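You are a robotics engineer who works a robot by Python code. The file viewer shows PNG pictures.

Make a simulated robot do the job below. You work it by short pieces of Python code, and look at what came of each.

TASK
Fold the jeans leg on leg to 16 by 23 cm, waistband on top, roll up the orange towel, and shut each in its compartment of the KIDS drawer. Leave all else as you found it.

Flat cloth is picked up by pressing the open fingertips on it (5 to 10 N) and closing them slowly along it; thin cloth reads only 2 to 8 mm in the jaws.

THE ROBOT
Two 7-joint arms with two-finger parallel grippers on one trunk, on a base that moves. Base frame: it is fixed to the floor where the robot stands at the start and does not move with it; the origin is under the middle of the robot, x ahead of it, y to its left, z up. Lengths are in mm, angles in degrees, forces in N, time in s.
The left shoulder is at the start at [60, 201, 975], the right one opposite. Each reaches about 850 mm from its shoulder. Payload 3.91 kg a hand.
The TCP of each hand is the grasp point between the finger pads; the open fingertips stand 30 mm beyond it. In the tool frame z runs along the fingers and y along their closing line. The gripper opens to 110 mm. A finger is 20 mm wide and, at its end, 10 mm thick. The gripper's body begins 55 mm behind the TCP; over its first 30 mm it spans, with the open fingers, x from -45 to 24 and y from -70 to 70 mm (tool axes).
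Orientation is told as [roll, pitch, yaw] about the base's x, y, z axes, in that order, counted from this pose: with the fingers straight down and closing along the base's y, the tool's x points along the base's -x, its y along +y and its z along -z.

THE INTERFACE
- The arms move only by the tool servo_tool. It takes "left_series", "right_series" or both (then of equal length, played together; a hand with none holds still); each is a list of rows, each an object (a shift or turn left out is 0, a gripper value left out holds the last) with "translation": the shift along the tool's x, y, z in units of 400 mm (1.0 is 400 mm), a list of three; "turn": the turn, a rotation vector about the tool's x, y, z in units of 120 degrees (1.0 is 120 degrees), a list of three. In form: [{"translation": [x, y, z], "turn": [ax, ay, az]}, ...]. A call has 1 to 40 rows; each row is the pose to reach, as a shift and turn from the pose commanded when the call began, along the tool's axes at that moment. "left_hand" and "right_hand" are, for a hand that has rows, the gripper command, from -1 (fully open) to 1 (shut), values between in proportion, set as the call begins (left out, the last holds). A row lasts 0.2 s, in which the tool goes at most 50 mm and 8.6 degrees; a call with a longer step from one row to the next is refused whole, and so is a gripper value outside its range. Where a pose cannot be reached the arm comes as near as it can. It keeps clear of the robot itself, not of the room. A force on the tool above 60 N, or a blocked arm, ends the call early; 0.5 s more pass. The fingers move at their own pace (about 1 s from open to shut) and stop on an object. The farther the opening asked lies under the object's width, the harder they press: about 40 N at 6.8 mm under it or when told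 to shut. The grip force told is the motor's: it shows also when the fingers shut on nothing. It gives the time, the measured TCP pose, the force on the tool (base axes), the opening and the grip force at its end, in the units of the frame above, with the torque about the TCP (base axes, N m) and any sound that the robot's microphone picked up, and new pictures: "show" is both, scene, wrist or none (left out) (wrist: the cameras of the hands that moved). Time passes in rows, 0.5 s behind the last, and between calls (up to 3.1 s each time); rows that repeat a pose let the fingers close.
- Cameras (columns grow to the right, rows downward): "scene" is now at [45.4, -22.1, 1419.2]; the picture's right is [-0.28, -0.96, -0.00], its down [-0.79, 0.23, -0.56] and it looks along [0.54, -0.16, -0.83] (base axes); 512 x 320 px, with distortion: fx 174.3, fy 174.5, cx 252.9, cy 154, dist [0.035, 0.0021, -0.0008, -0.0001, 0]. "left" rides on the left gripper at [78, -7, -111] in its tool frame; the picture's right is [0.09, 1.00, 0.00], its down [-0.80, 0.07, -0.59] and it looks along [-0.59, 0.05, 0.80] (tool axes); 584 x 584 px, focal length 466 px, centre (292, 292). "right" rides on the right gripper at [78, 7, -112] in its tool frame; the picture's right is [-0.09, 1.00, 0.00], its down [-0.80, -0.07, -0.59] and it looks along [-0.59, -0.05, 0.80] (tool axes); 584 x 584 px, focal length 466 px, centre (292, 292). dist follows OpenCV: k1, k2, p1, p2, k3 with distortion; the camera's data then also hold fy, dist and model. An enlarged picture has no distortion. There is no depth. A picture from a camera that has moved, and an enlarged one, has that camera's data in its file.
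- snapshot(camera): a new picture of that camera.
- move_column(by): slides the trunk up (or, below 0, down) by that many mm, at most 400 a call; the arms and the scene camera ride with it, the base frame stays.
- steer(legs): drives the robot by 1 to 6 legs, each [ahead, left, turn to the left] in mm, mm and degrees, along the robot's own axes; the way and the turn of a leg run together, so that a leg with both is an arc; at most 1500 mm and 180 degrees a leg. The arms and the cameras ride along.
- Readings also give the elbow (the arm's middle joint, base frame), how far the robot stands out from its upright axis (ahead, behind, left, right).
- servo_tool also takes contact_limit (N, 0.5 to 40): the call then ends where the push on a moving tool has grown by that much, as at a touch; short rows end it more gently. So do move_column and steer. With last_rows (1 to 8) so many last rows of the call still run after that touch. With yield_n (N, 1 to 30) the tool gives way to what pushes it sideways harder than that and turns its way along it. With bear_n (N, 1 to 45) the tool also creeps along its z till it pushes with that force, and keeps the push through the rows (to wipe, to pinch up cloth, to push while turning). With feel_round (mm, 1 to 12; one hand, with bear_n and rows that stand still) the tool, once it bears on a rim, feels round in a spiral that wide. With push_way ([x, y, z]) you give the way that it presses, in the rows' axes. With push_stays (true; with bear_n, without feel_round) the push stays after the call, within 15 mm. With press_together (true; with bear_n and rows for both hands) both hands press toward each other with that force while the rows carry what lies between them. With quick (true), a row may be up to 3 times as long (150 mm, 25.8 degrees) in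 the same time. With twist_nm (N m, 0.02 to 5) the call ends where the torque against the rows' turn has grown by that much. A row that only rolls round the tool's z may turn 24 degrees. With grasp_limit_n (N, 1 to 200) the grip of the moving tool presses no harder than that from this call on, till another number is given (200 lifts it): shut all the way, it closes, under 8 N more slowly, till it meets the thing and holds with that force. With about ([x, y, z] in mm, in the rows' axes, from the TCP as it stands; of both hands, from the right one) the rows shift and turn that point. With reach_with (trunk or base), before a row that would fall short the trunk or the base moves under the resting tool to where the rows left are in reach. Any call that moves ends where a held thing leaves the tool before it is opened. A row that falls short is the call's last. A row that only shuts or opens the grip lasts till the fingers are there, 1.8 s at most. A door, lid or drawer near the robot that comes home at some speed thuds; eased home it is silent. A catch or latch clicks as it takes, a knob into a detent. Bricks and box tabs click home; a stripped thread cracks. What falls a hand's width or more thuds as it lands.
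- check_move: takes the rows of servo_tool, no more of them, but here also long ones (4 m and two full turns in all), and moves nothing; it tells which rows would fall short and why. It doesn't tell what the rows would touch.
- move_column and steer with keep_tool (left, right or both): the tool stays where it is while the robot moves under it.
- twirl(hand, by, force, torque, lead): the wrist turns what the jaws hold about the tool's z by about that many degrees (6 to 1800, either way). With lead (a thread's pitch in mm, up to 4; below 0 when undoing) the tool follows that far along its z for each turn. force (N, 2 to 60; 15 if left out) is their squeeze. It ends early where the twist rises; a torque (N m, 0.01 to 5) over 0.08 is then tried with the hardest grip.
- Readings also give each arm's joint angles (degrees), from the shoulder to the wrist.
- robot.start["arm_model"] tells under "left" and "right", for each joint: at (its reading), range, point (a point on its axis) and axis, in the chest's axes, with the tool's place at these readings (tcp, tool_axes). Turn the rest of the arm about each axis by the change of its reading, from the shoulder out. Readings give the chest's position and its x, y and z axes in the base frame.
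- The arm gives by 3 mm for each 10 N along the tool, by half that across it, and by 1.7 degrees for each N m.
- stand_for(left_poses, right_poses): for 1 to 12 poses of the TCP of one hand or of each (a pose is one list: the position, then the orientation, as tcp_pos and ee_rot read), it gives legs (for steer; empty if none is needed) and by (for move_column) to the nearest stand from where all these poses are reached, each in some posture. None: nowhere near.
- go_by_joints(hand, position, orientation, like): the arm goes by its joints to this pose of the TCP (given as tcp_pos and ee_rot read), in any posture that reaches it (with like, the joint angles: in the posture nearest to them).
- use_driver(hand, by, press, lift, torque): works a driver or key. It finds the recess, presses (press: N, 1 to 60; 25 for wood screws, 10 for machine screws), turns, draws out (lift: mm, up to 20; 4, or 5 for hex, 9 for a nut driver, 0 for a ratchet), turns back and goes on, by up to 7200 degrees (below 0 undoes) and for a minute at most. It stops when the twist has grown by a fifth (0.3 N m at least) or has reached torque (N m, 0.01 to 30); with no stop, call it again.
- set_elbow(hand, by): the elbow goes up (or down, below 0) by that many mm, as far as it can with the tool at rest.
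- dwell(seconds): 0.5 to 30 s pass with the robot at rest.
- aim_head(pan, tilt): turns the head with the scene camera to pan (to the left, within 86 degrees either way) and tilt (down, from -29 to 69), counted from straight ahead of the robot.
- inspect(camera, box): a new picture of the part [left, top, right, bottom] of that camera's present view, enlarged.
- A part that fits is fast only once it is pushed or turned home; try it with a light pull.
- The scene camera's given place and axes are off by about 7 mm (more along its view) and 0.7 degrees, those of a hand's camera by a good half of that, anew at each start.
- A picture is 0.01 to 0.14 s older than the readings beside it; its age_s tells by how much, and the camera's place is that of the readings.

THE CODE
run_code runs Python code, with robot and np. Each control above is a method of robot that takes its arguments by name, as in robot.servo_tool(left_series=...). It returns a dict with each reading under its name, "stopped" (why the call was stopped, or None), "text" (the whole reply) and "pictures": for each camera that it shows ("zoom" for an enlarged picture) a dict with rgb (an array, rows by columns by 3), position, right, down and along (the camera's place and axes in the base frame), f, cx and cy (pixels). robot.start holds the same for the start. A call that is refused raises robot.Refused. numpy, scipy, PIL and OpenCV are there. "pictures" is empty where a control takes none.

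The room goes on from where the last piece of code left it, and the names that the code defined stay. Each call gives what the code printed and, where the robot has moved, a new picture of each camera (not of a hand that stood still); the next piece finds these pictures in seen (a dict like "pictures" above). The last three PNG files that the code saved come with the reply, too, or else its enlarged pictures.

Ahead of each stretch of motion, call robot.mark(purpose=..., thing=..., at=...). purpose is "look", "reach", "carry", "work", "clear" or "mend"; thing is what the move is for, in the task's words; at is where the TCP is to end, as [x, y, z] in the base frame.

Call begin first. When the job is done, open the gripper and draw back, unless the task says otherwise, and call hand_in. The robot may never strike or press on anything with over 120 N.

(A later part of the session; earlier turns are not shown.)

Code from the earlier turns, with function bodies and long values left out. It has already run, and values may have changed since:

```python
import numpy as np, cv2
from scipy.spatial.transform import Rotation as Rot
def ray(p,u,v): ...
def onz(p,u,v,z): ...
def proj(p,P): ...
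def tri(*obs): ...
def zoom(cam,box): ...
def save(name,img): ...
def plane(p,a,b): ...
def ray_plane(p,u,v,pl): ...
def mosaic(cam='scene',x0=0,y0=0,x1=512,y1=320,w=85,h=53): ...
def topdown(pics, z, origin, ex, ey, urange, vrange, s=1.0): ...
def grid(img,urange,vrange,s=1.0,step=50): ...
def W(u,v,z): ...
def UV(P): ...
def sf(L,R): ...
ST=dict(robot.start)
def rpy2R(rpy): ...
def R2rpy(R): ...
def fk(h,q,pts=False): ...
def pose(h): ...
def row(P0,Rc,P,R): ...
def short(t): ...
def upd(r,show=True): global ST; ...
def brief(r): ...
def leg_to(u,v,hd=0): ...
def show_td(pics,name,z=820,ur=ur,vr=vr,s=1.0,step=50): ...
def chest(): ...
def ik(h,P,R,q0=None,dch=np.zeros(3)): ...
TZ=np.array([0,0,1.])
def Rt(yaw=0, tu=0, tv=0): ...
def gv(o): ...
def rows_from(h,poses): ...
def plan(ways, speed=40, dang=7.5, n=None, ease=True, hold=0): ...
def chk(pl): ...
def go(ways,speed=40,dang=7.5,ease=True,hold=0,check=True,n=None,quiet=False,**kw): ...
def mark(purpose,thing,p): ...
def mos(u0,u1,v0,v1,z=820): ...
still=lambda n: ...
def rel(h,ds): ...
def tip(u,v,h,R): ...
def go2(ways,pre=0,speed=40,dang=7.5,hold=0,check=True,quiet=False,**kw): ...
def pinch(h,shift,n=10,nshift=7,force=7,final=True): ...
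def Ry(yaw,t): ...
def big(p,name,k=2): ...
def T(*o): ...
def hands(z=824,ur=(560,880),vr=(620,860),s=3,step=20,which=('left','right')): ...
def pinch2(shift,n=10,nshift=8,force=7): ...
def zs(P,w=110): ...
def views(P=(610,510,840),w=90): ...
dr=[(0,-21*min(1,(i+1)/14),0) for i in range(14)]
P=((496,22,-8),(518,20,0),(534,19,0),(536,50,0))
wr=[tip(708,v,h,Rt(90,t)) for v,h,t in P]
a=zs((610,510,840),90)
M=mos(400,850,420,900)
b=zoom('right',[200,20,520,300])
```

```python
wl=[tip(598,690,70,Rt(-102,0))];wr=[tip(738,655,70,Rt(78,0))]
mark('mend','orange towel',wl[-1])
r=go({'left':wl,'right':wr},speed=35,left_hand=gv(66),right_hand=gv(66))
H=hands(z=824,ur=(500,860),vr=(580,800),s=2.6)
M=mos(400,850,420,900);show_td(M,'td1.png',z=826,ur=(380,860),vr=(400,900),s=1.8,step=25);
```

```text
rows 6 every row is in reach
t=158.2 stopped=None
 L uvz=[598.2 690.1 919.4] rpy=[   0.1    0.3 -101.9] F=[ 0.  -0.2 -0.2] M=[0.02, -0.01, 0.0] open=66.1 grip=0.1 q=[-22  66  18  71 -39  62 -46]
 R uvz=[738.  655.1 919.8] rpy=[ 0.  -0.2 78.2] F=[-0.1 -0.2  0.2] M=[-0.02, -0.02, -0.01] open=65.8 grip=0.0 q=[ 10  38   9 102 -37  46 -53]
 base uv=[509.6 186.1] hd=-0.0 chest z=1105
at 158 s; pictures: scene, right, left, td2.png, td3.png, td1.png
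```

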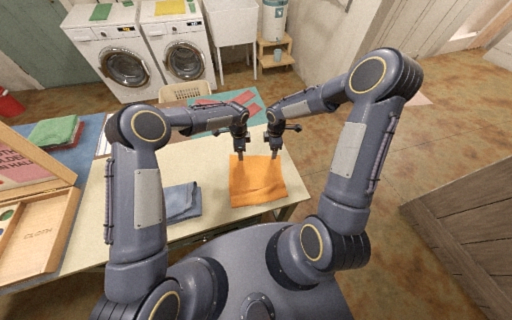

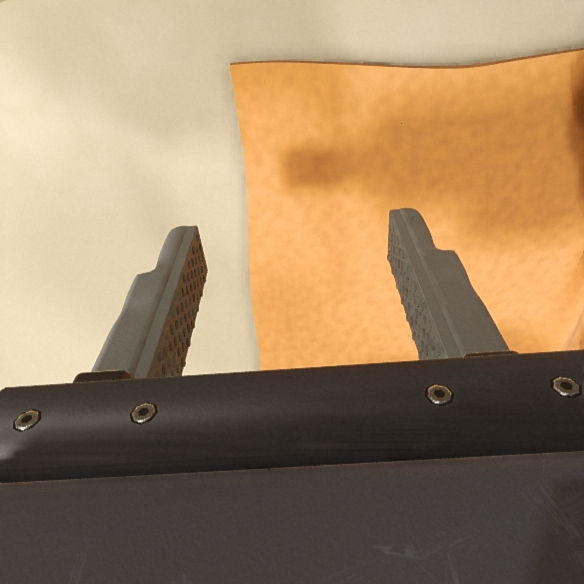

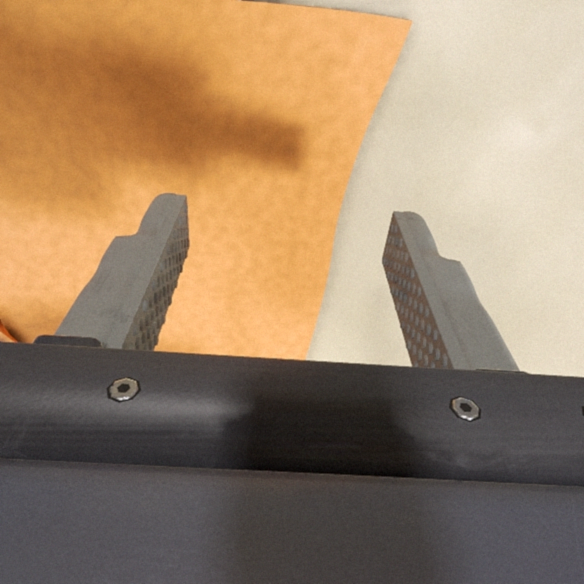

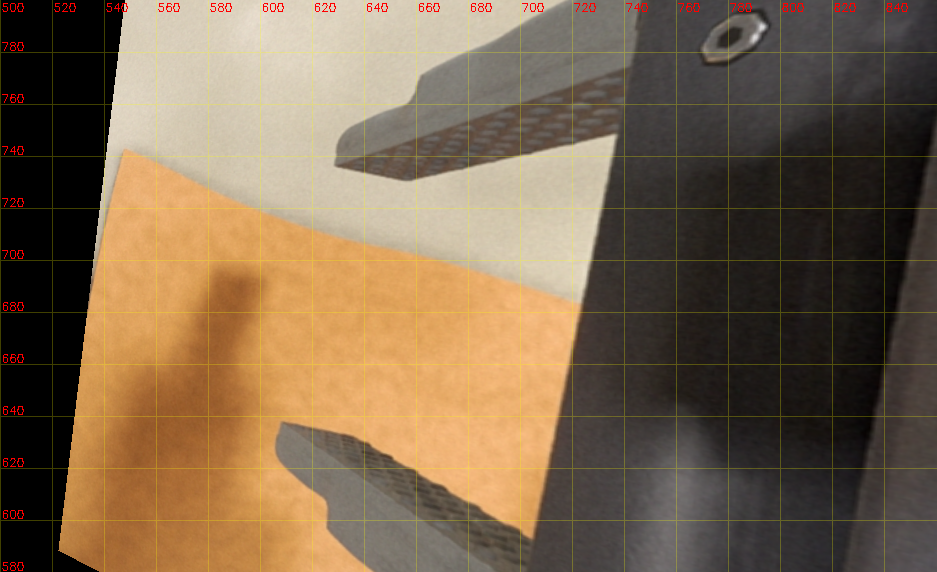

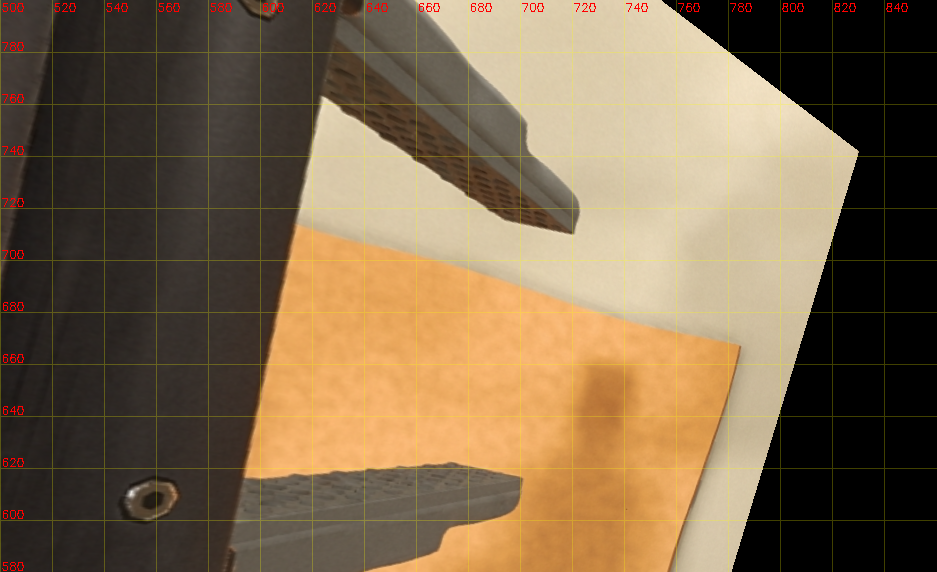

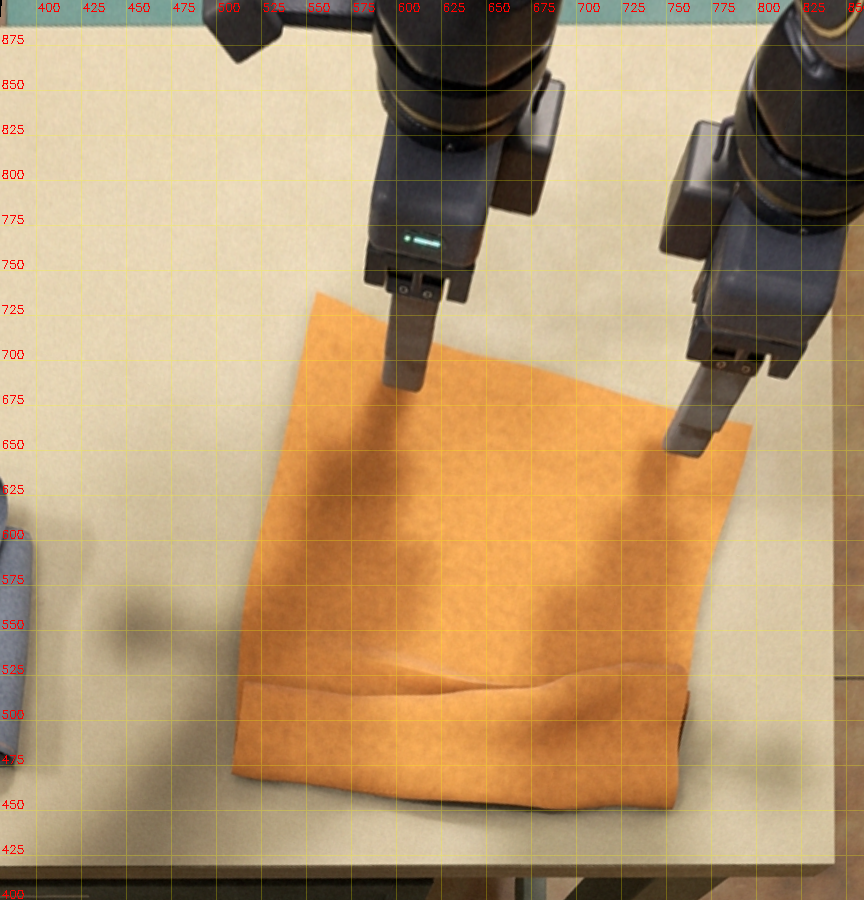

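```python
def Rg(h,tilt=0,yaw=0): return Rot.from_rotvec(TZ*np.radians(yaw)).as_matrix()@Rt(-90 if h=='left' else 90,tilt)
wl=[tip(583.5,693.5,8,Rg('left',-2.3,-18))];wr=[tip(728.3,650.5,8,Rg('right',-2.3,-16))]
mark('mend','orange towel',wl[-1])
r=go({'left':wl,'right':wr},speed=25)
r=pinch2((-3.5,-11.5,0),n=17,nshift=15)
_=views((650,680,840))
```

```text
rows 4 every row is in reach
t=160.0 stopped=None
 L uvz=[584.4 694.7 858.6] rpy=[  -2.5    0.  -108.1] F=[0.  0.3 0.2] M=[-0.01, 0.04, 0.02] open=66.1 grip=0.1 q=[-19  73  18  70 -41  59 -54]
 R uvz=[728.9 651.6 858.4] rpy=[ 2.3  0.  74.1] F=[0.  0.1 0.2] M=[-0.01, 0.01, 0.01] open=65.8 grip=0.0 q=[  9  47   6 101 -39  40 -46]
 base uv=[509.6 186.1] hd=-0.0 chest z=1105
t=161.2 stopped=None
 L uvz=[584.8 694.8 853.3] rpy=[  -2.1    0.  -108.1] F=[-0.3 -1.3  8. ] M=[0.04, -0.12, 0.03] open=65.8 grip=0.0 q=[-19  73  17  69 -42  58 -53]
 R uvz=[728.4 651.1 851.5] rpy=[ 2.5  0.  74.1] F=[ 1.2 -0.1  6.9] M=[-0.06, 0.18, 0.0] open=65.8 grip=0.1 q=[  9  48   5 101 -39  39 -46]
 base uv=[509.6 186.1] hd=-0.1 chest z=1105
t=169.4 stopped=None
 L uvz=[581.3 684.1 852.7] rpy=[  -2.3   -0.1 -108. ] F=[1.1 1.7 6.7] M=[-0.03, 0.08, 0.03] open=6.7 grip=5.8 q=[-19  72  17  73 -42  56 -52]
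 R uvz=[724.5 641.2 852.5] rpy=[ 2.4 -0.1 74.2] F=[0.5 1.8 7. ] M=[-0.04, 0.03, 0.02] open=11.0 grip=6.2 q=[  8  47   5 103 -40  38 -45]
 base uv=[509.6 186.1] hd=-0.1 chest z=1105
t=170.2 stopped=None
 L uvz=[581.3 684.1 852.7] rpy=[  -2.3   -0.1 -108. ] F=[1.1 1.8 6.6] M=[-0.04, 0.09, 0.03] open=6.7 grip=6.4 q=[-19  72  17  73 -42  56 -52]
 R uvz=[724.3 640.6 852.7] rpy=[ 2.4 -0.2 74.4] F=[-0.1  0.6  5.8] M=[-0.04, 0.07, 0.05] open=8.4 grip=24.7 q=[  8  47   5 103 -40  38 -45]
 base uv=[509.6 186.1] hd=-0.0 chest z=1105
at 170 s; pictures: scene, right, left, a.png, b.png
```

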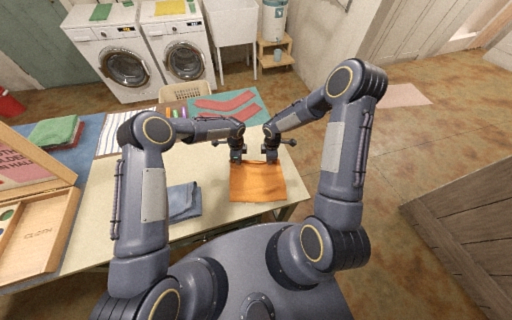

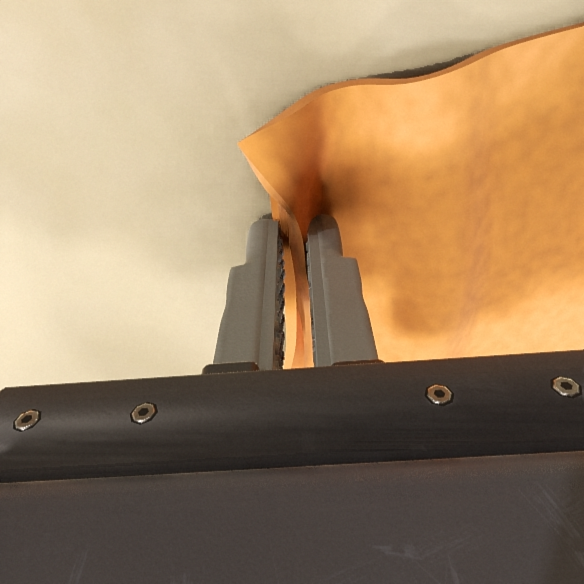

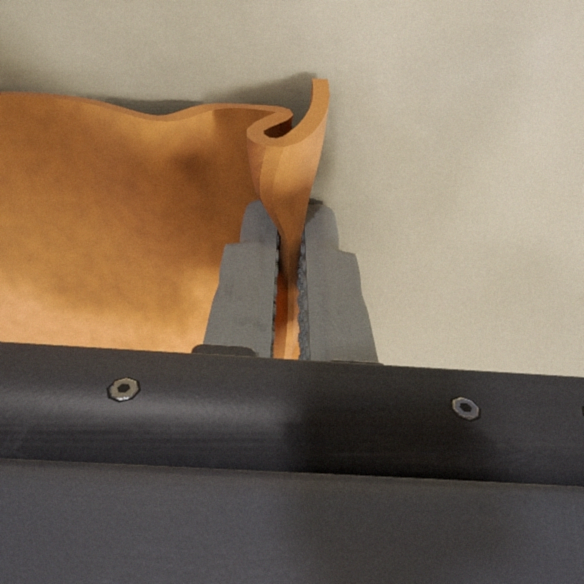

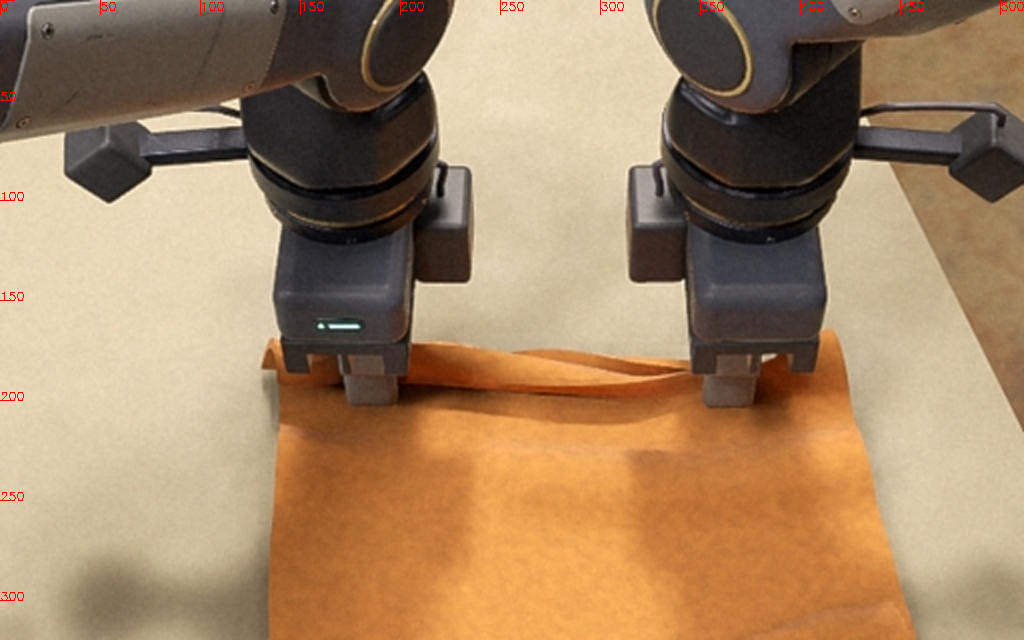

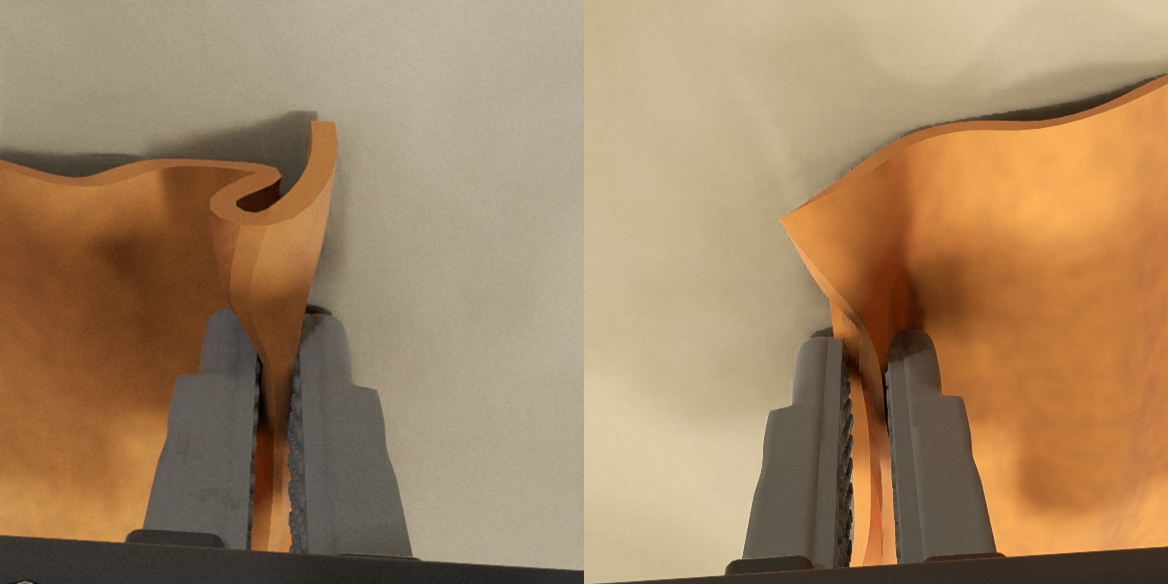

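```python
a=zoom('right',[220,110,370,380]);b=zs((700,650,840),45);c=zs((640,665,840),40)
```

```text
at 170 s; pictures: 445_zoom.png, 447_zoom.png, 449_zoom.png
```

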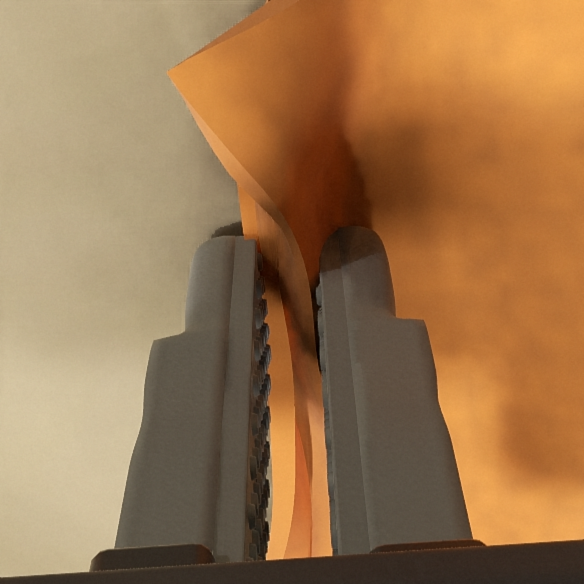

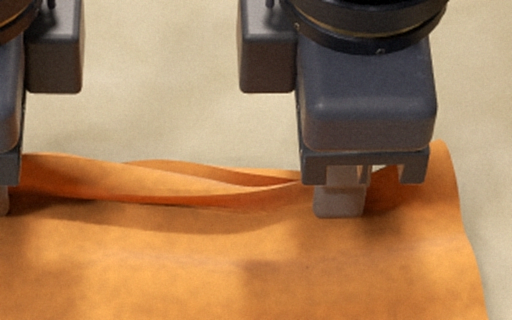

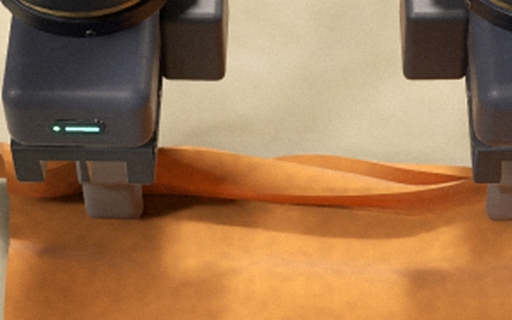

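```python
mark('mend','orange towel',(729,657,858))
r=go2({'right':[tip(728.5,655,9,Rg('right',-1,-16))]},pre=1,speed=8,right_hand=gv(58))
a=zoom('right',[160,60,460,380]);c=zs((660,665,840),60)
```

```text
rows 5 every row is in reach
t=172.6 stopped=None
 L uvz=[581.2 684.1 852.7] rpy=[  -2.3   -0.1 -108. ] F=[0.7 1.5 6.7] M=[-0.05, 0.09, 0.03] open=6.7 grip=6.2 q=[-19  72  17  73 -42  56 -52]
 R uvz=[729.4 655.  856.6] rpy=[ 1.   0.2 73.4] F=[ 0.   0.  -0.1] M=[-0.01, 0.0, 0.01] open=58.0 grip=0.0 q=[  8  47   5 101 -40  38 -45]
 base uv=[509.6 186.1] hd=-0.0 chest z=1105
at 173 s; pictures: scene, right, 452_zoom.png, 454_zoom.png
```

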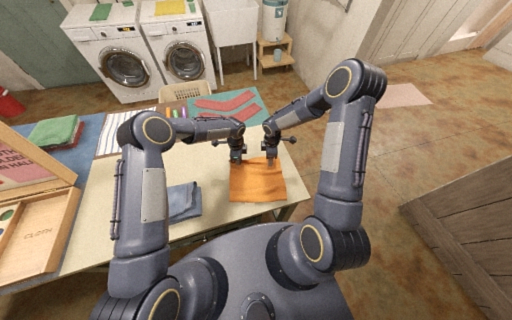

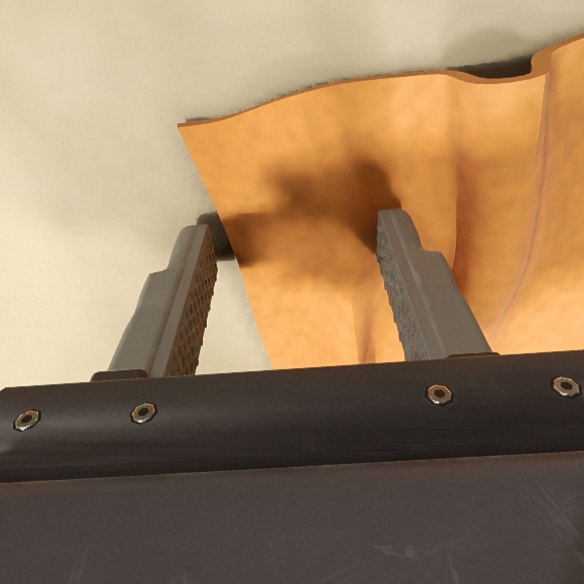

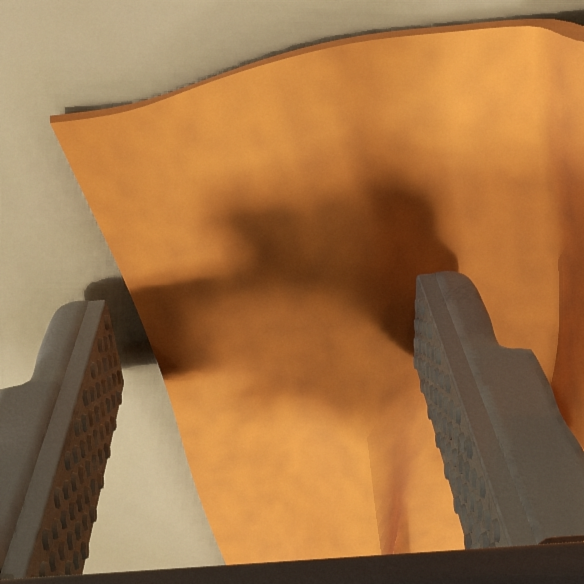

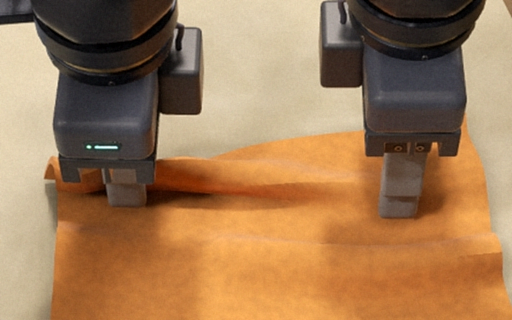

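```python
p=seen['right'];tp=UV(ST['right_tcp_pos']);n=np.array([np.sin(np.radians(16.6)),np.cos(np.radians(16.6))]);t_=np.array([n[1],-n[0]])
for px in((178,125),(215,207),(226,235),(238,264),(272,368)):
    X=UV(onz(p,*px,824));print(X,'across',(X[:2]-tp[:2])@n,'along',(X[:2]-tp[:2])@t_)
```

```text
[775.7 673.  824. ] across 30.382263338286823 along 39.158703940524745
[747.2 675.1 824. ] across 24.320550052024224 along 11.297865481672178
[736.2 676.5 824. ] across 22.488187727027853 along 0.3158025734485887
[723.7 677.9 824. ] across 20.205096323221905 along -12.065990772849613
[669.5 687.5 824. ] across 13.959440018576412 along -66.70810638635916
at 173 s; pictures: none, as the robot has not moved
```

```python
c=tp[:2]-3.5*n-4*t_
r=go({'right':[tip(c[0],c[1],6,Rg('right',-1.8,-14))]},speed=10,ease=False)
r=pinch('right',(-3.5,-11.5,0),n=15,nshift=13)
a=zoom('right',[160,60,460,380]);c=zs((660,665,840),60)
```

```text
rows 1 every row is in reach
t=173.1 stopped=None
 L uvz=[581.2 684.1 852.7] rpy=[  -2.3   -0.1 -108. ] F=[0.6 1.2 7. ] M=[0.01, 0.1, 0.03] open=6.7 grip=6.1 q=[-19  72  17  73 -42  56 -52]
 R uvz=[724.9 653.4 856. ] rpy=[ 1.9  0.1 76.4] F=[0.1 0.3 0.2] M=[0.0, 0.05, 0.0] open=58.0 grip=0.1 q=[  8  47   6 101 -40  39 -48]
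 base uv=[509.6 186.1] hd=-0.0 chest z=1105
t=174.1 stopped=None
 L uvz=[581.1 684.  852.7] rpy=[  -2.3   -0.1 -108. ] F=[0.7 1.4 6.9] M=[-0.03, 0.08, 0.03] open=6.7 grip=5.9 q=[-19  72  17  73 -42  56 -52]
 R uvz=[724.9 653.5 851.7] rpy=[ 2.1  0.1 76.4] F=[0.  0.4 7.3] M=[-0.04, 0.29, -0.01] open=58.3 grip=0.0 q=[  8  48   6 100 -40  39 -48]
 base uv=[509.6 186.1] hd=-0.0 chest z=1105
t=181.3 stopped=None
 L uvz=[581.1 684.  852.8] rpy=[  -2.3   -0.1 -108. ] F=[0.9 1.5 6.3] M=[0.0, 0.1, 0.03] open=6.7 grip=6.4 q=[-19  72  17  73 -42  56 -52]
 R uvz=[721.1 642.  852.7] rpy=[ 1.6  0.2 76.2] F=[1.4 1.5 7.1] M=[-0.03, 0.03, 0.01] open=11.3 grip=4.2 q=[  7  47   4 104 -41  37 -45]
 base uv=[509.6 186.1] hd=-0.1 chest z=1105
t=182.1 stopped=None
 L uvz=[581.1 684.  852.7] rpy=[  -2.3   -0.1 -108. ] F=[1.  1.3 7.1] M=[-0.02, 0.09, 0.03] open=6.7 grip=5.4 q=[-19  72  17  73 -42  56 -52]
 R uvz=[720.9 641.2 852.7] rpy=[ 1.7  0.2 76.3] F=[-0.   0.5  5.5] M=[-0.02, 0.11, 0.06] open=8.4 grip=30.9 q=[  7  47   4 104 -41  37 -45]
 base uv=[509.6 186.1] hd=-0.0 chest z=1105
at 182 s; pictures: scene, right, 461_zoom.png, 463_zoom.png
```

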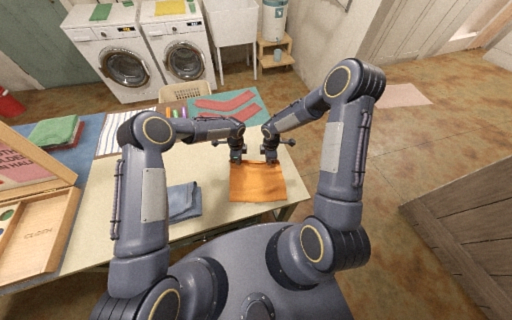

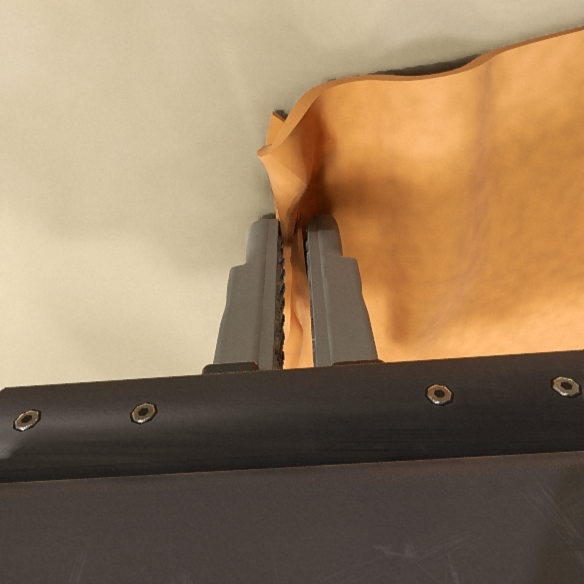

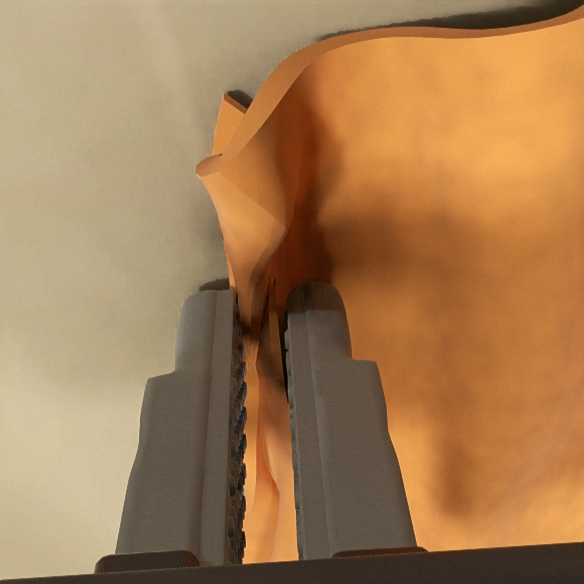

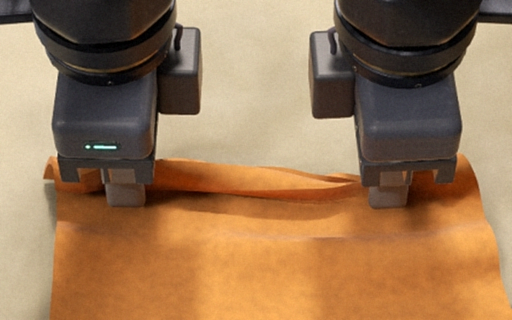

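```python
def pair(c,v,h,tilt,yaw,sp=146.6,dh=0,dv=0):
    d=np.array([np.cos(np.radians(yaw)),np.sin(np.radians(yaw))])*sp/2
    return tip(c-d[0],v-d[1],h,Rg('left',tilt,yaw)),tip(c+d[0],v+d[1]+dv,h+dh,Rg('right',tilt,yaw))
def two(ps): return {'left':[p[0] for p in ps],'right':[p[1] for p in ps]}
ps=[pair(648,672,50,0,-15),pair(632,740,190,10,-7,dh=4),pair(615,815,350,20,0,dh=5)]
mark('mend','orange towel',ps[-1][0])
r=go2(two(ps),pre=2,speed=30,hold=3,left_hand=1,right_hand=1,grasp_limit_n=200)
z2_=zs((610,815,1170),85)
z3_=zs((610,815,930),120)
```

```text
rows 19 every row is in reach
t=186.0 stopped=None
 L uvz=[ 541.9  804.2 1195.9] rpy=[ 20.    0.  -90.2] F=[0.1 0.2 0. ] M=[-0.04, 0.04, -0.01] open=6.4 grip=4.8 q=[-28  53  15  41 -40  83 -54]
 R uvz=[ 689.4  805.6 1201.1] rpy=[-19.8  -0.2  89.8] F=[-0.1 -0.3 -0.6] M=[0.03, 0.07, -0.07] open=7.5 grip=27.9 q=[ -5  35  17  58 -35  76 -70]
 base uv=[509.6 186.1] hd=-0.0 chest z=1105
at 188 s; pictures: scene, right, left, 468_zoom.png, 470_zoom.png
```

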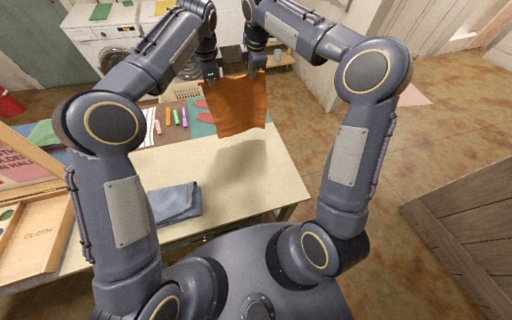

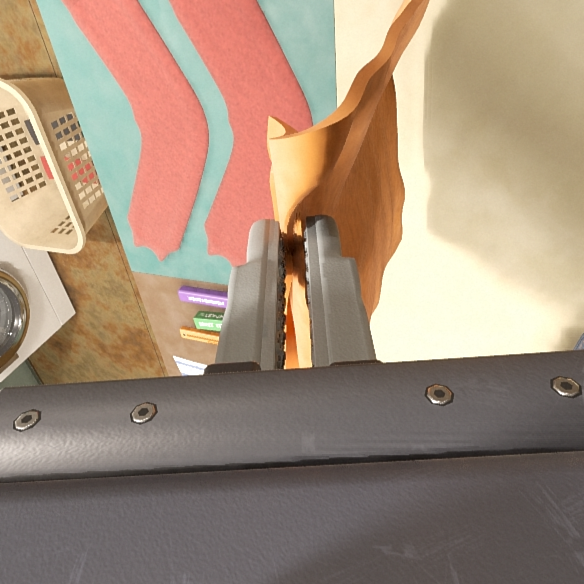

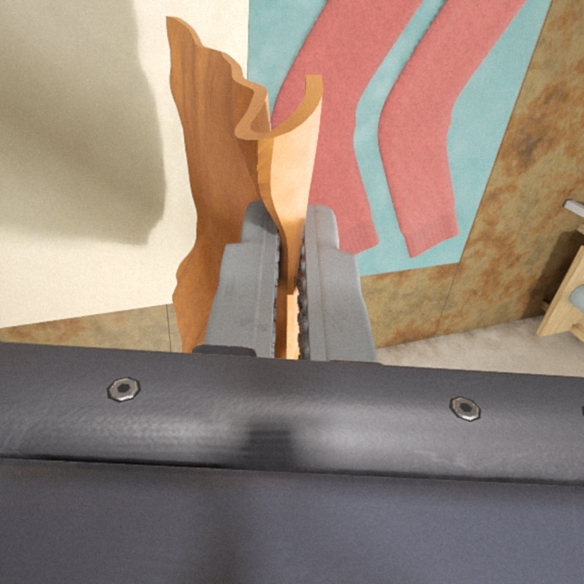

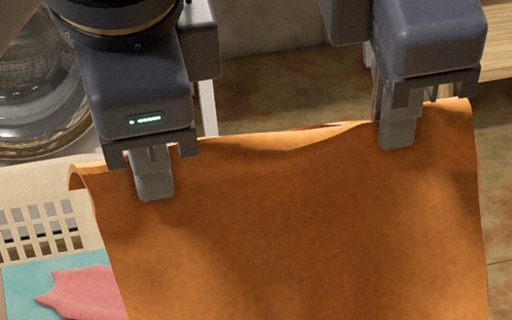

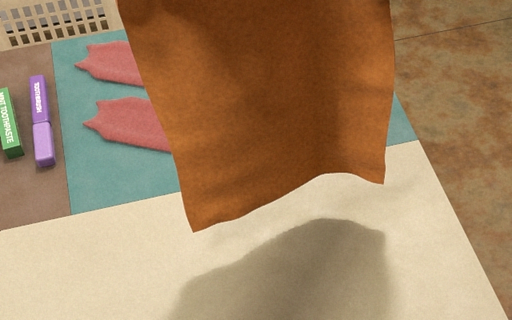

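```python
print(T((z3_,193,231),(seen['left'],167,17)))
ps=[pair(615,v,h,t,0,sp=149,dh=dh,dv=dv) for v,h,t,dh,dv in((832,318,20,5,0),(795,283,20,5,0),(735,243,18,4,-1),(610,132,14,3,-3),(515,45,8,1,-4),(484,15,0,0,-4))]
mark('work','orange towel',ps[-1][0])
r=go(two(ps),speed=26)
M=mos(400,850,420,900);show_td(M,'td1.png',z=826,ur=(380,860),vr=(400,900),s=1.8,step=25);
_=views()
```

```text
(array([523.1, 821.9, 821. ]), [1.1, 1.1])
rows 21 every row is in reach
t=194.7 stopped=None
 L uvz=[540.2 483.1 865.3] rpy=[  0.3   0.  -89.9] F=[ 1.1  0.2 -0.2] M=[0.0, 0.0, 0.0] open=6.4 grip=5.6 q=[-34  55   9 119 -51  30  -1]
 R uvz=[690.6 481.3 863.6] rpy=[-0.3  0.  89.9] F=[-0.9  0.2  1. ] M=[0.1, -0.13, -0.01] open=7.5 grip=27.6 q=[ -6  37  -4 138 -72  18 -16]
 base uv=[509.6 186.1] hd=-0.0 chest z=1105
at 195 s; pictures: scene, right, left, td1.png, a.png, b.png
```

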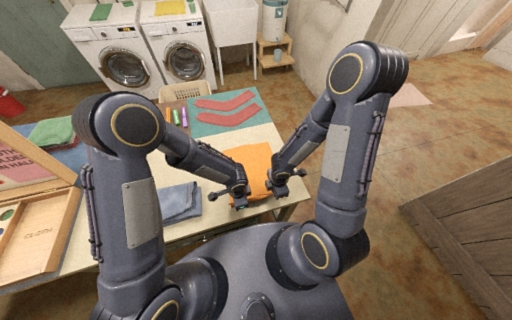

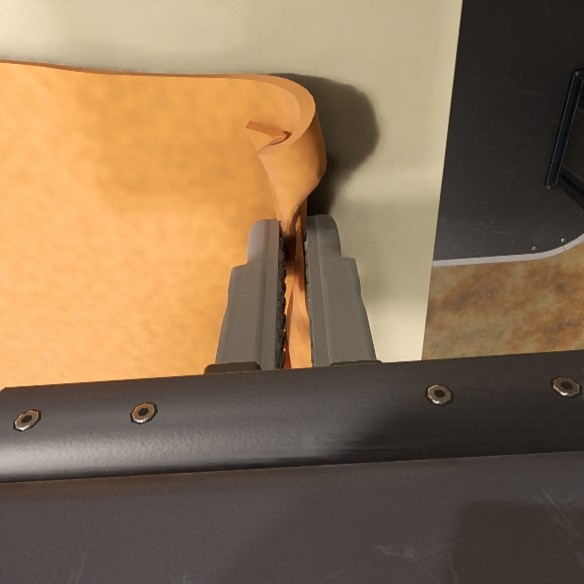

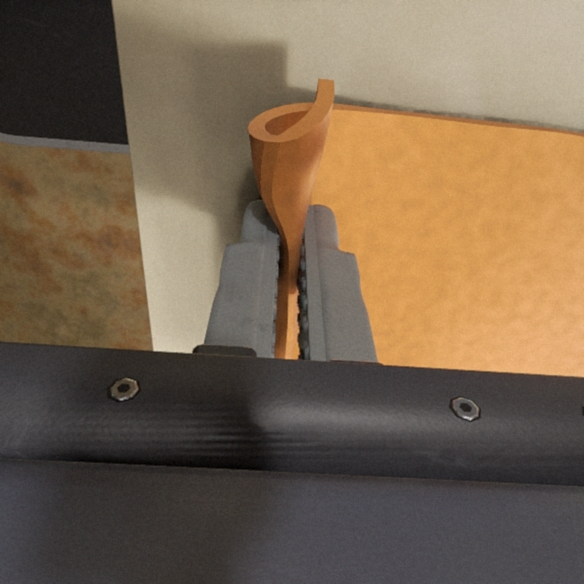

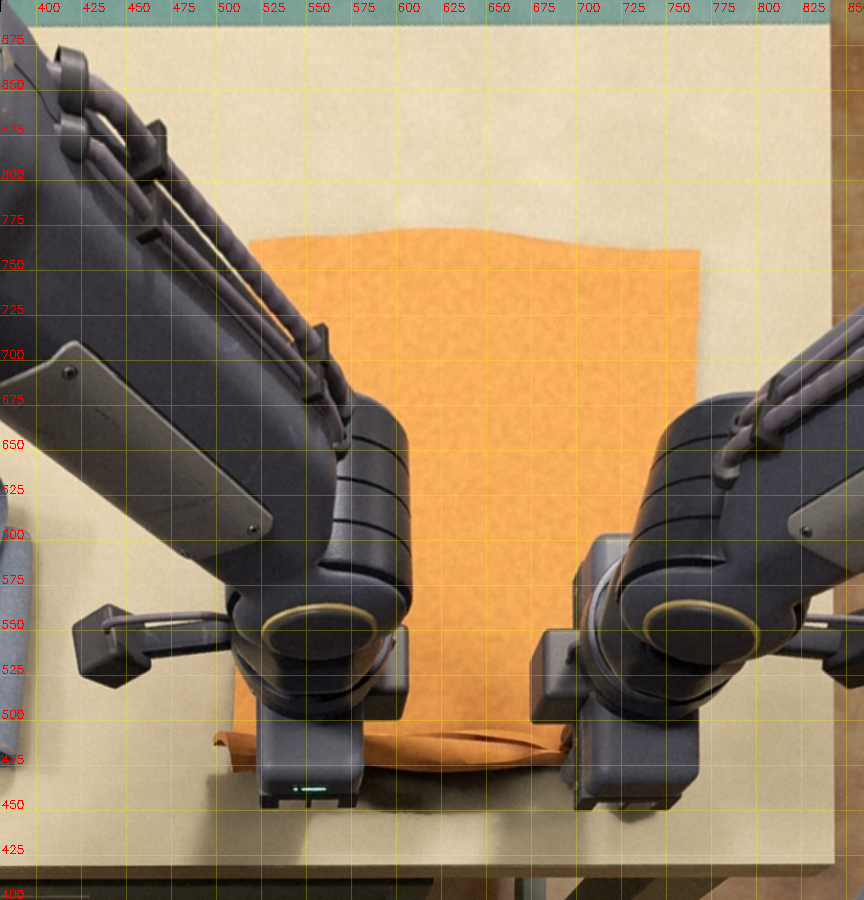

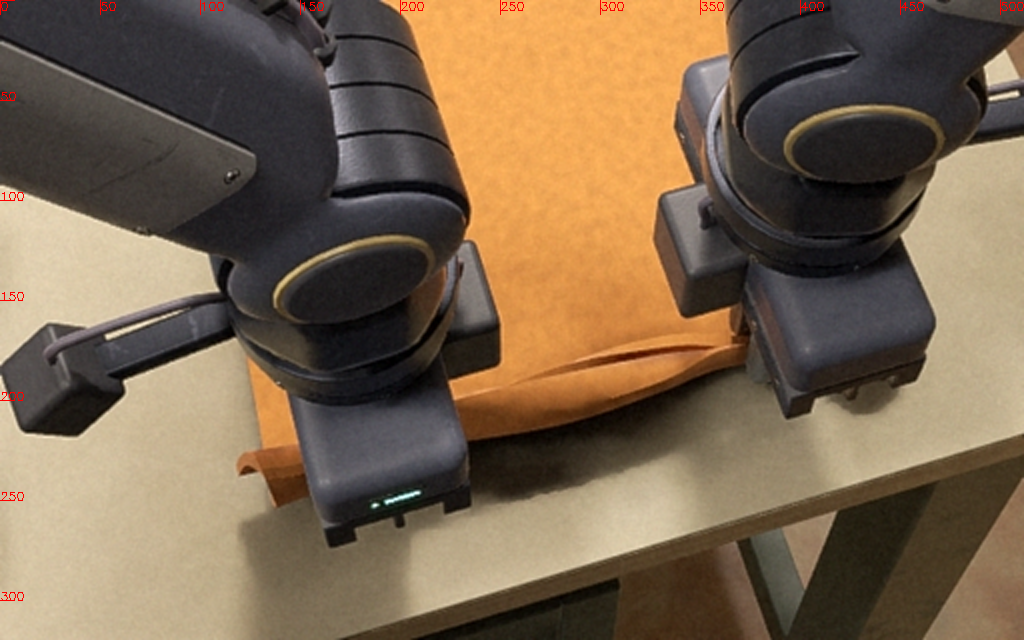

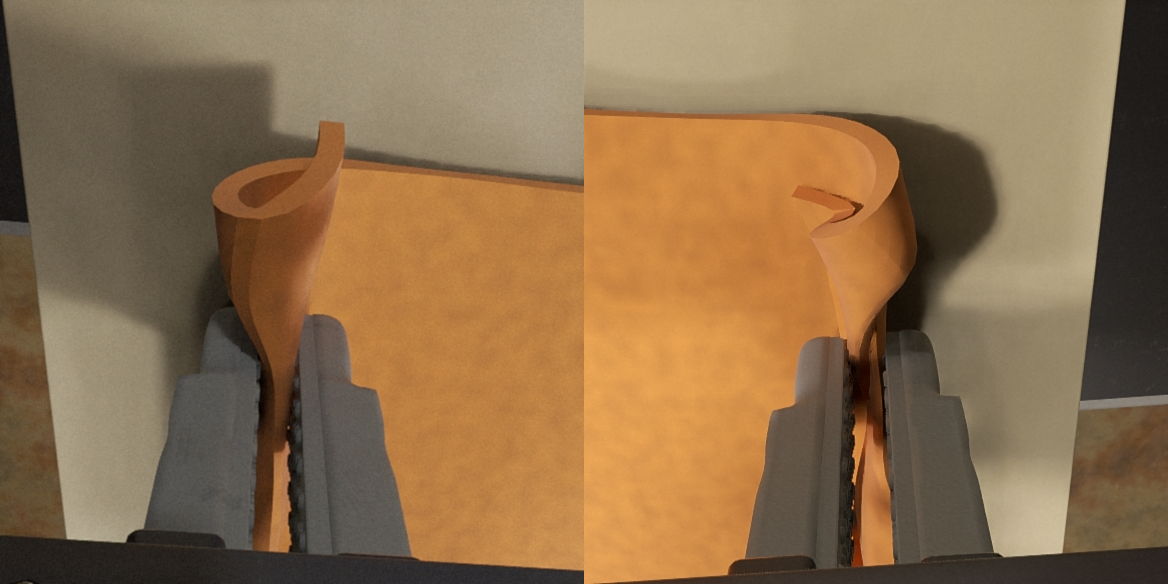

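```python
mark('work','orange towel',(540,490,857))
r=go(two([pair(615,480,6.5,0,0,sp=148,dv=-3)]),speed=6)
r=go2(two([pair(615,489,6.5,0,0,sp=148,dv=-3)]),pre=1,speed=6,left_hand=gv(24),right_hand=gv(24))
_=views()
```

```text
rows 3 every row is in reach
t=195.9 stopped=None
 L uvz=[541.2 479.8 856.3] rpy=[ -0.2   0.2 -90. ] F=[0.3 0.4 0.4] M=[-0.03, 0.0, 0.0] open=6.4 grip=5.2 q=[-34  56   8 119 -51  29   0]
 R uvz=[690.  476.9 857.5] rpy=[-0.2 -0.2 90.3] F=[0.3 1.1 5.6] M=[0.09, -0.19, -0.03] open=7.5 grip=28.1 q=[ -7  39  -7 138 -76  16 -12]
 base uv=[509.6 186.1] hd=-0.0 chest z=1105
rows 4 every row is in reach
t=202.8 stopped=None
 L uvz=[540.8 490.  857.2] rpy=[ -0.2  -0.1 -90. ] F=[0.2 0.5 0.2] M=[0.0, 0.07, 0.0] open=24.4 grip=0.1 q=[-32  56   8 117 -51  30  -2]
 R uvz=[688.3 485.4 854.8] rpy=[ 0.4  0.2 89.9] F=[ 0.5 -0.6  0.8] M=[0.06, -0.02, -0.01] open=23.5 grip=0.1 q=[ -6  40  -5 136 -72  18 -16]
 base uv=[509.6 186.1] hd=-0.1 chest z=1105
at 203 s; pictures: scene, right, left, a.png, b.png
```

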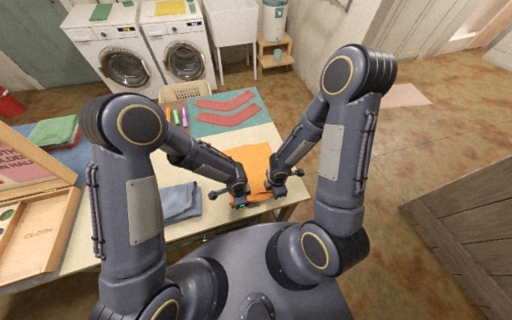

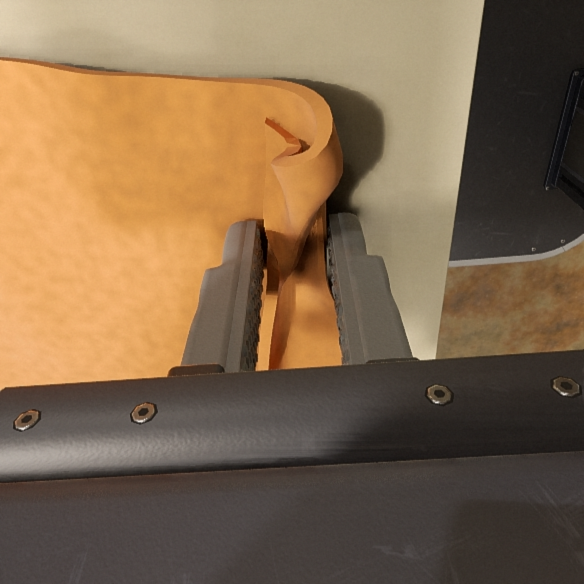

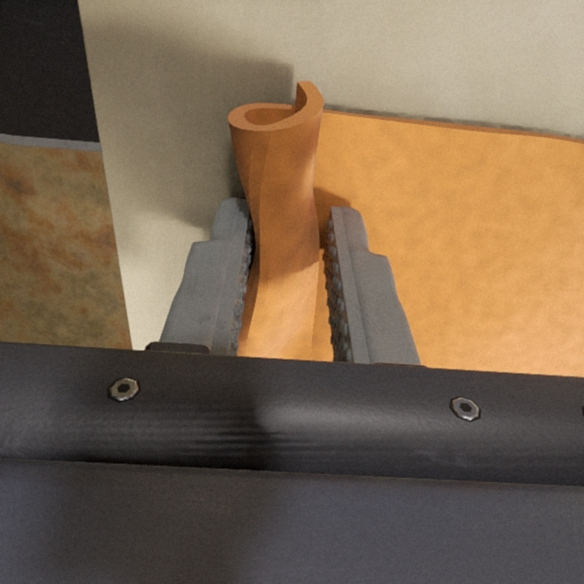

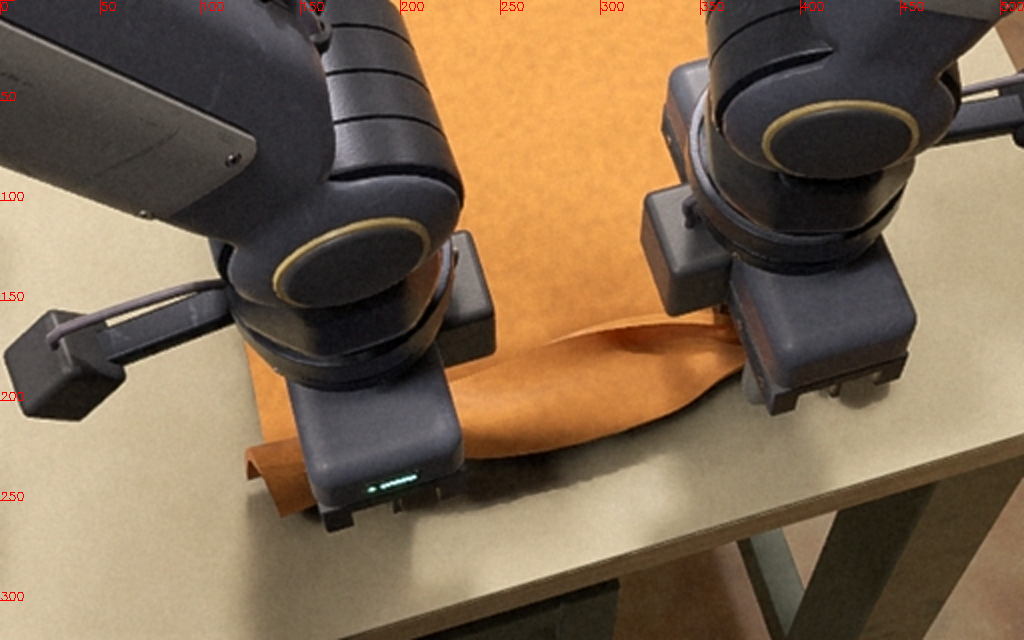

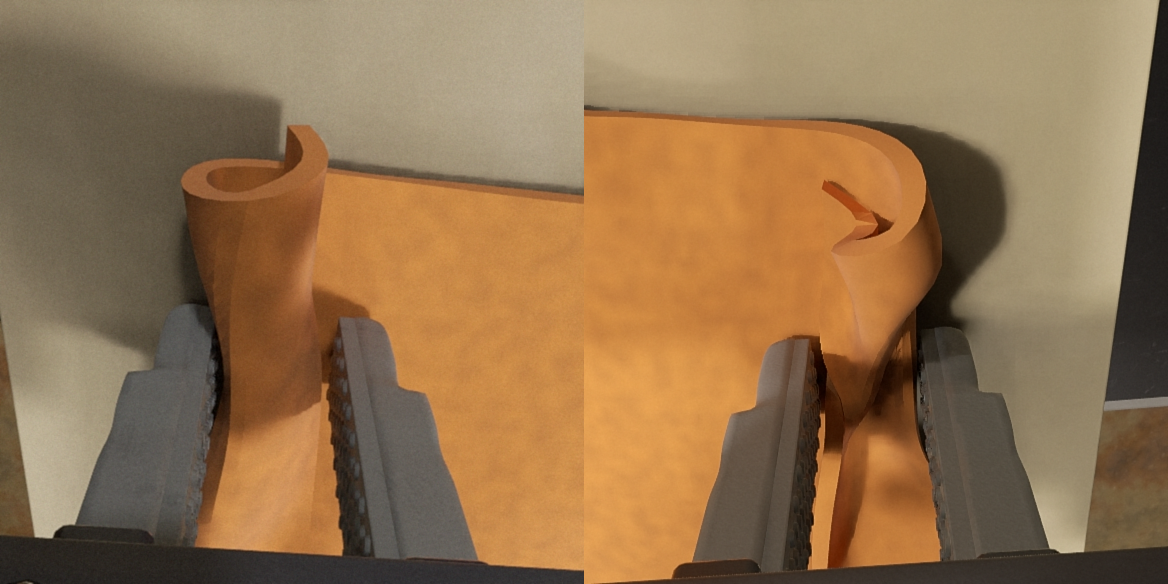

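```python
a=zoom('right',[235,70,365,200]);b=zoom('right',[220,190,380,380]);c=zs((650,485,845),45)
```

```text
at 203 s; pictures: 495_zoom.png, 496_zoom.png, 498_zoom.png
```

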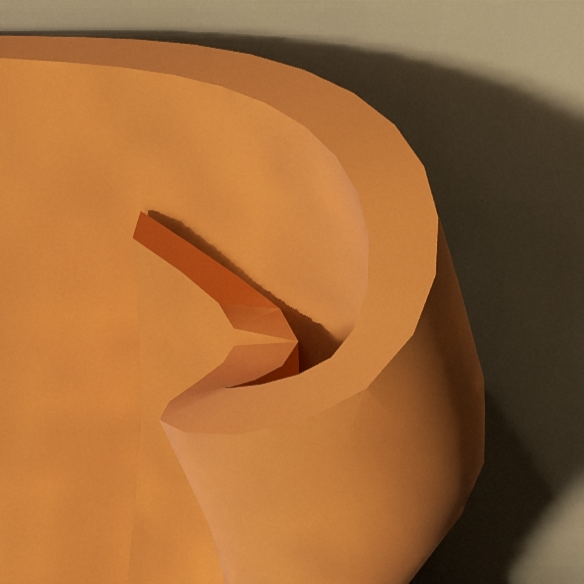

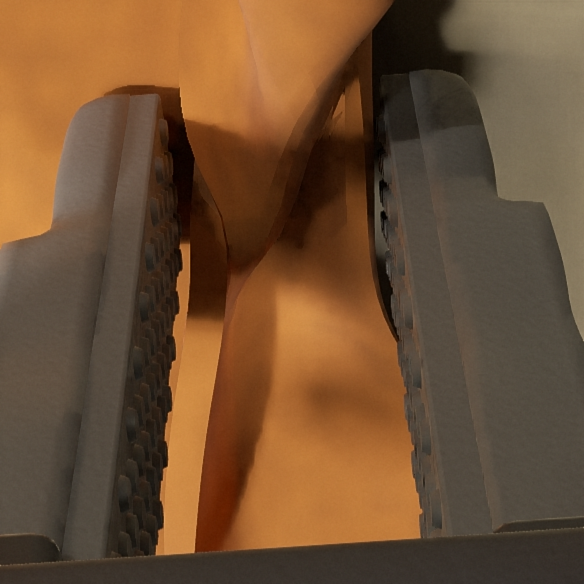

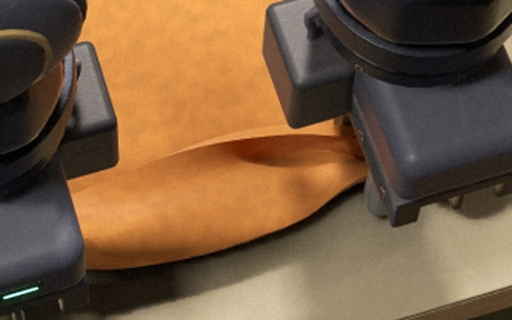

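```python
def RP(vl,vr,h,op,ul=543,ur_=690,hr=None,t=0):
    return tip(ul,vl+op/2,h,Rg('left',t)),tip(ur_,vr+op/2,h if hr is None else hr,Rg('right',t))
ps=[RP(478,474,11,40),RP(482,478,16,40),RP(490,487,20,40),RP(501,499,22,40),RP(513,512,22,40),RP(523,523,21,40)]
mark('work','orange towel',ps[-1][0])
r=go2(two(ps),pre=0,speed=7,left_hand=gv(40),right_hand=gv(40))
_=views((610,520,840))
```

```text
rows 11 every row is in reach
t=205.4 stopped=None
 L uvz=[543.  542.3 870.1] rpy=[  0.1  -0.1 -90. ] F=[ 0.3  0.4 -0.2] M=[0.01, 0.07, 0.01] open=40.3 grip=0.0 q=[-26  56  12 109 -47  37 -13]
 R uvz=[689.9 543.  870.6] rpy=[ 0.1  0.2 90. ] F=[ 0.2 -0.2  0.1] M=[0.02, 0.02, 0.0] open=39.7 grip=0.1 q=[  3  38   6 126 -57  29 -35]
 base uv=[509.6 186.1] hd=-0.0 chest z=1105
at 205 s; pictures: scene, right, left, a.png, b.png
```

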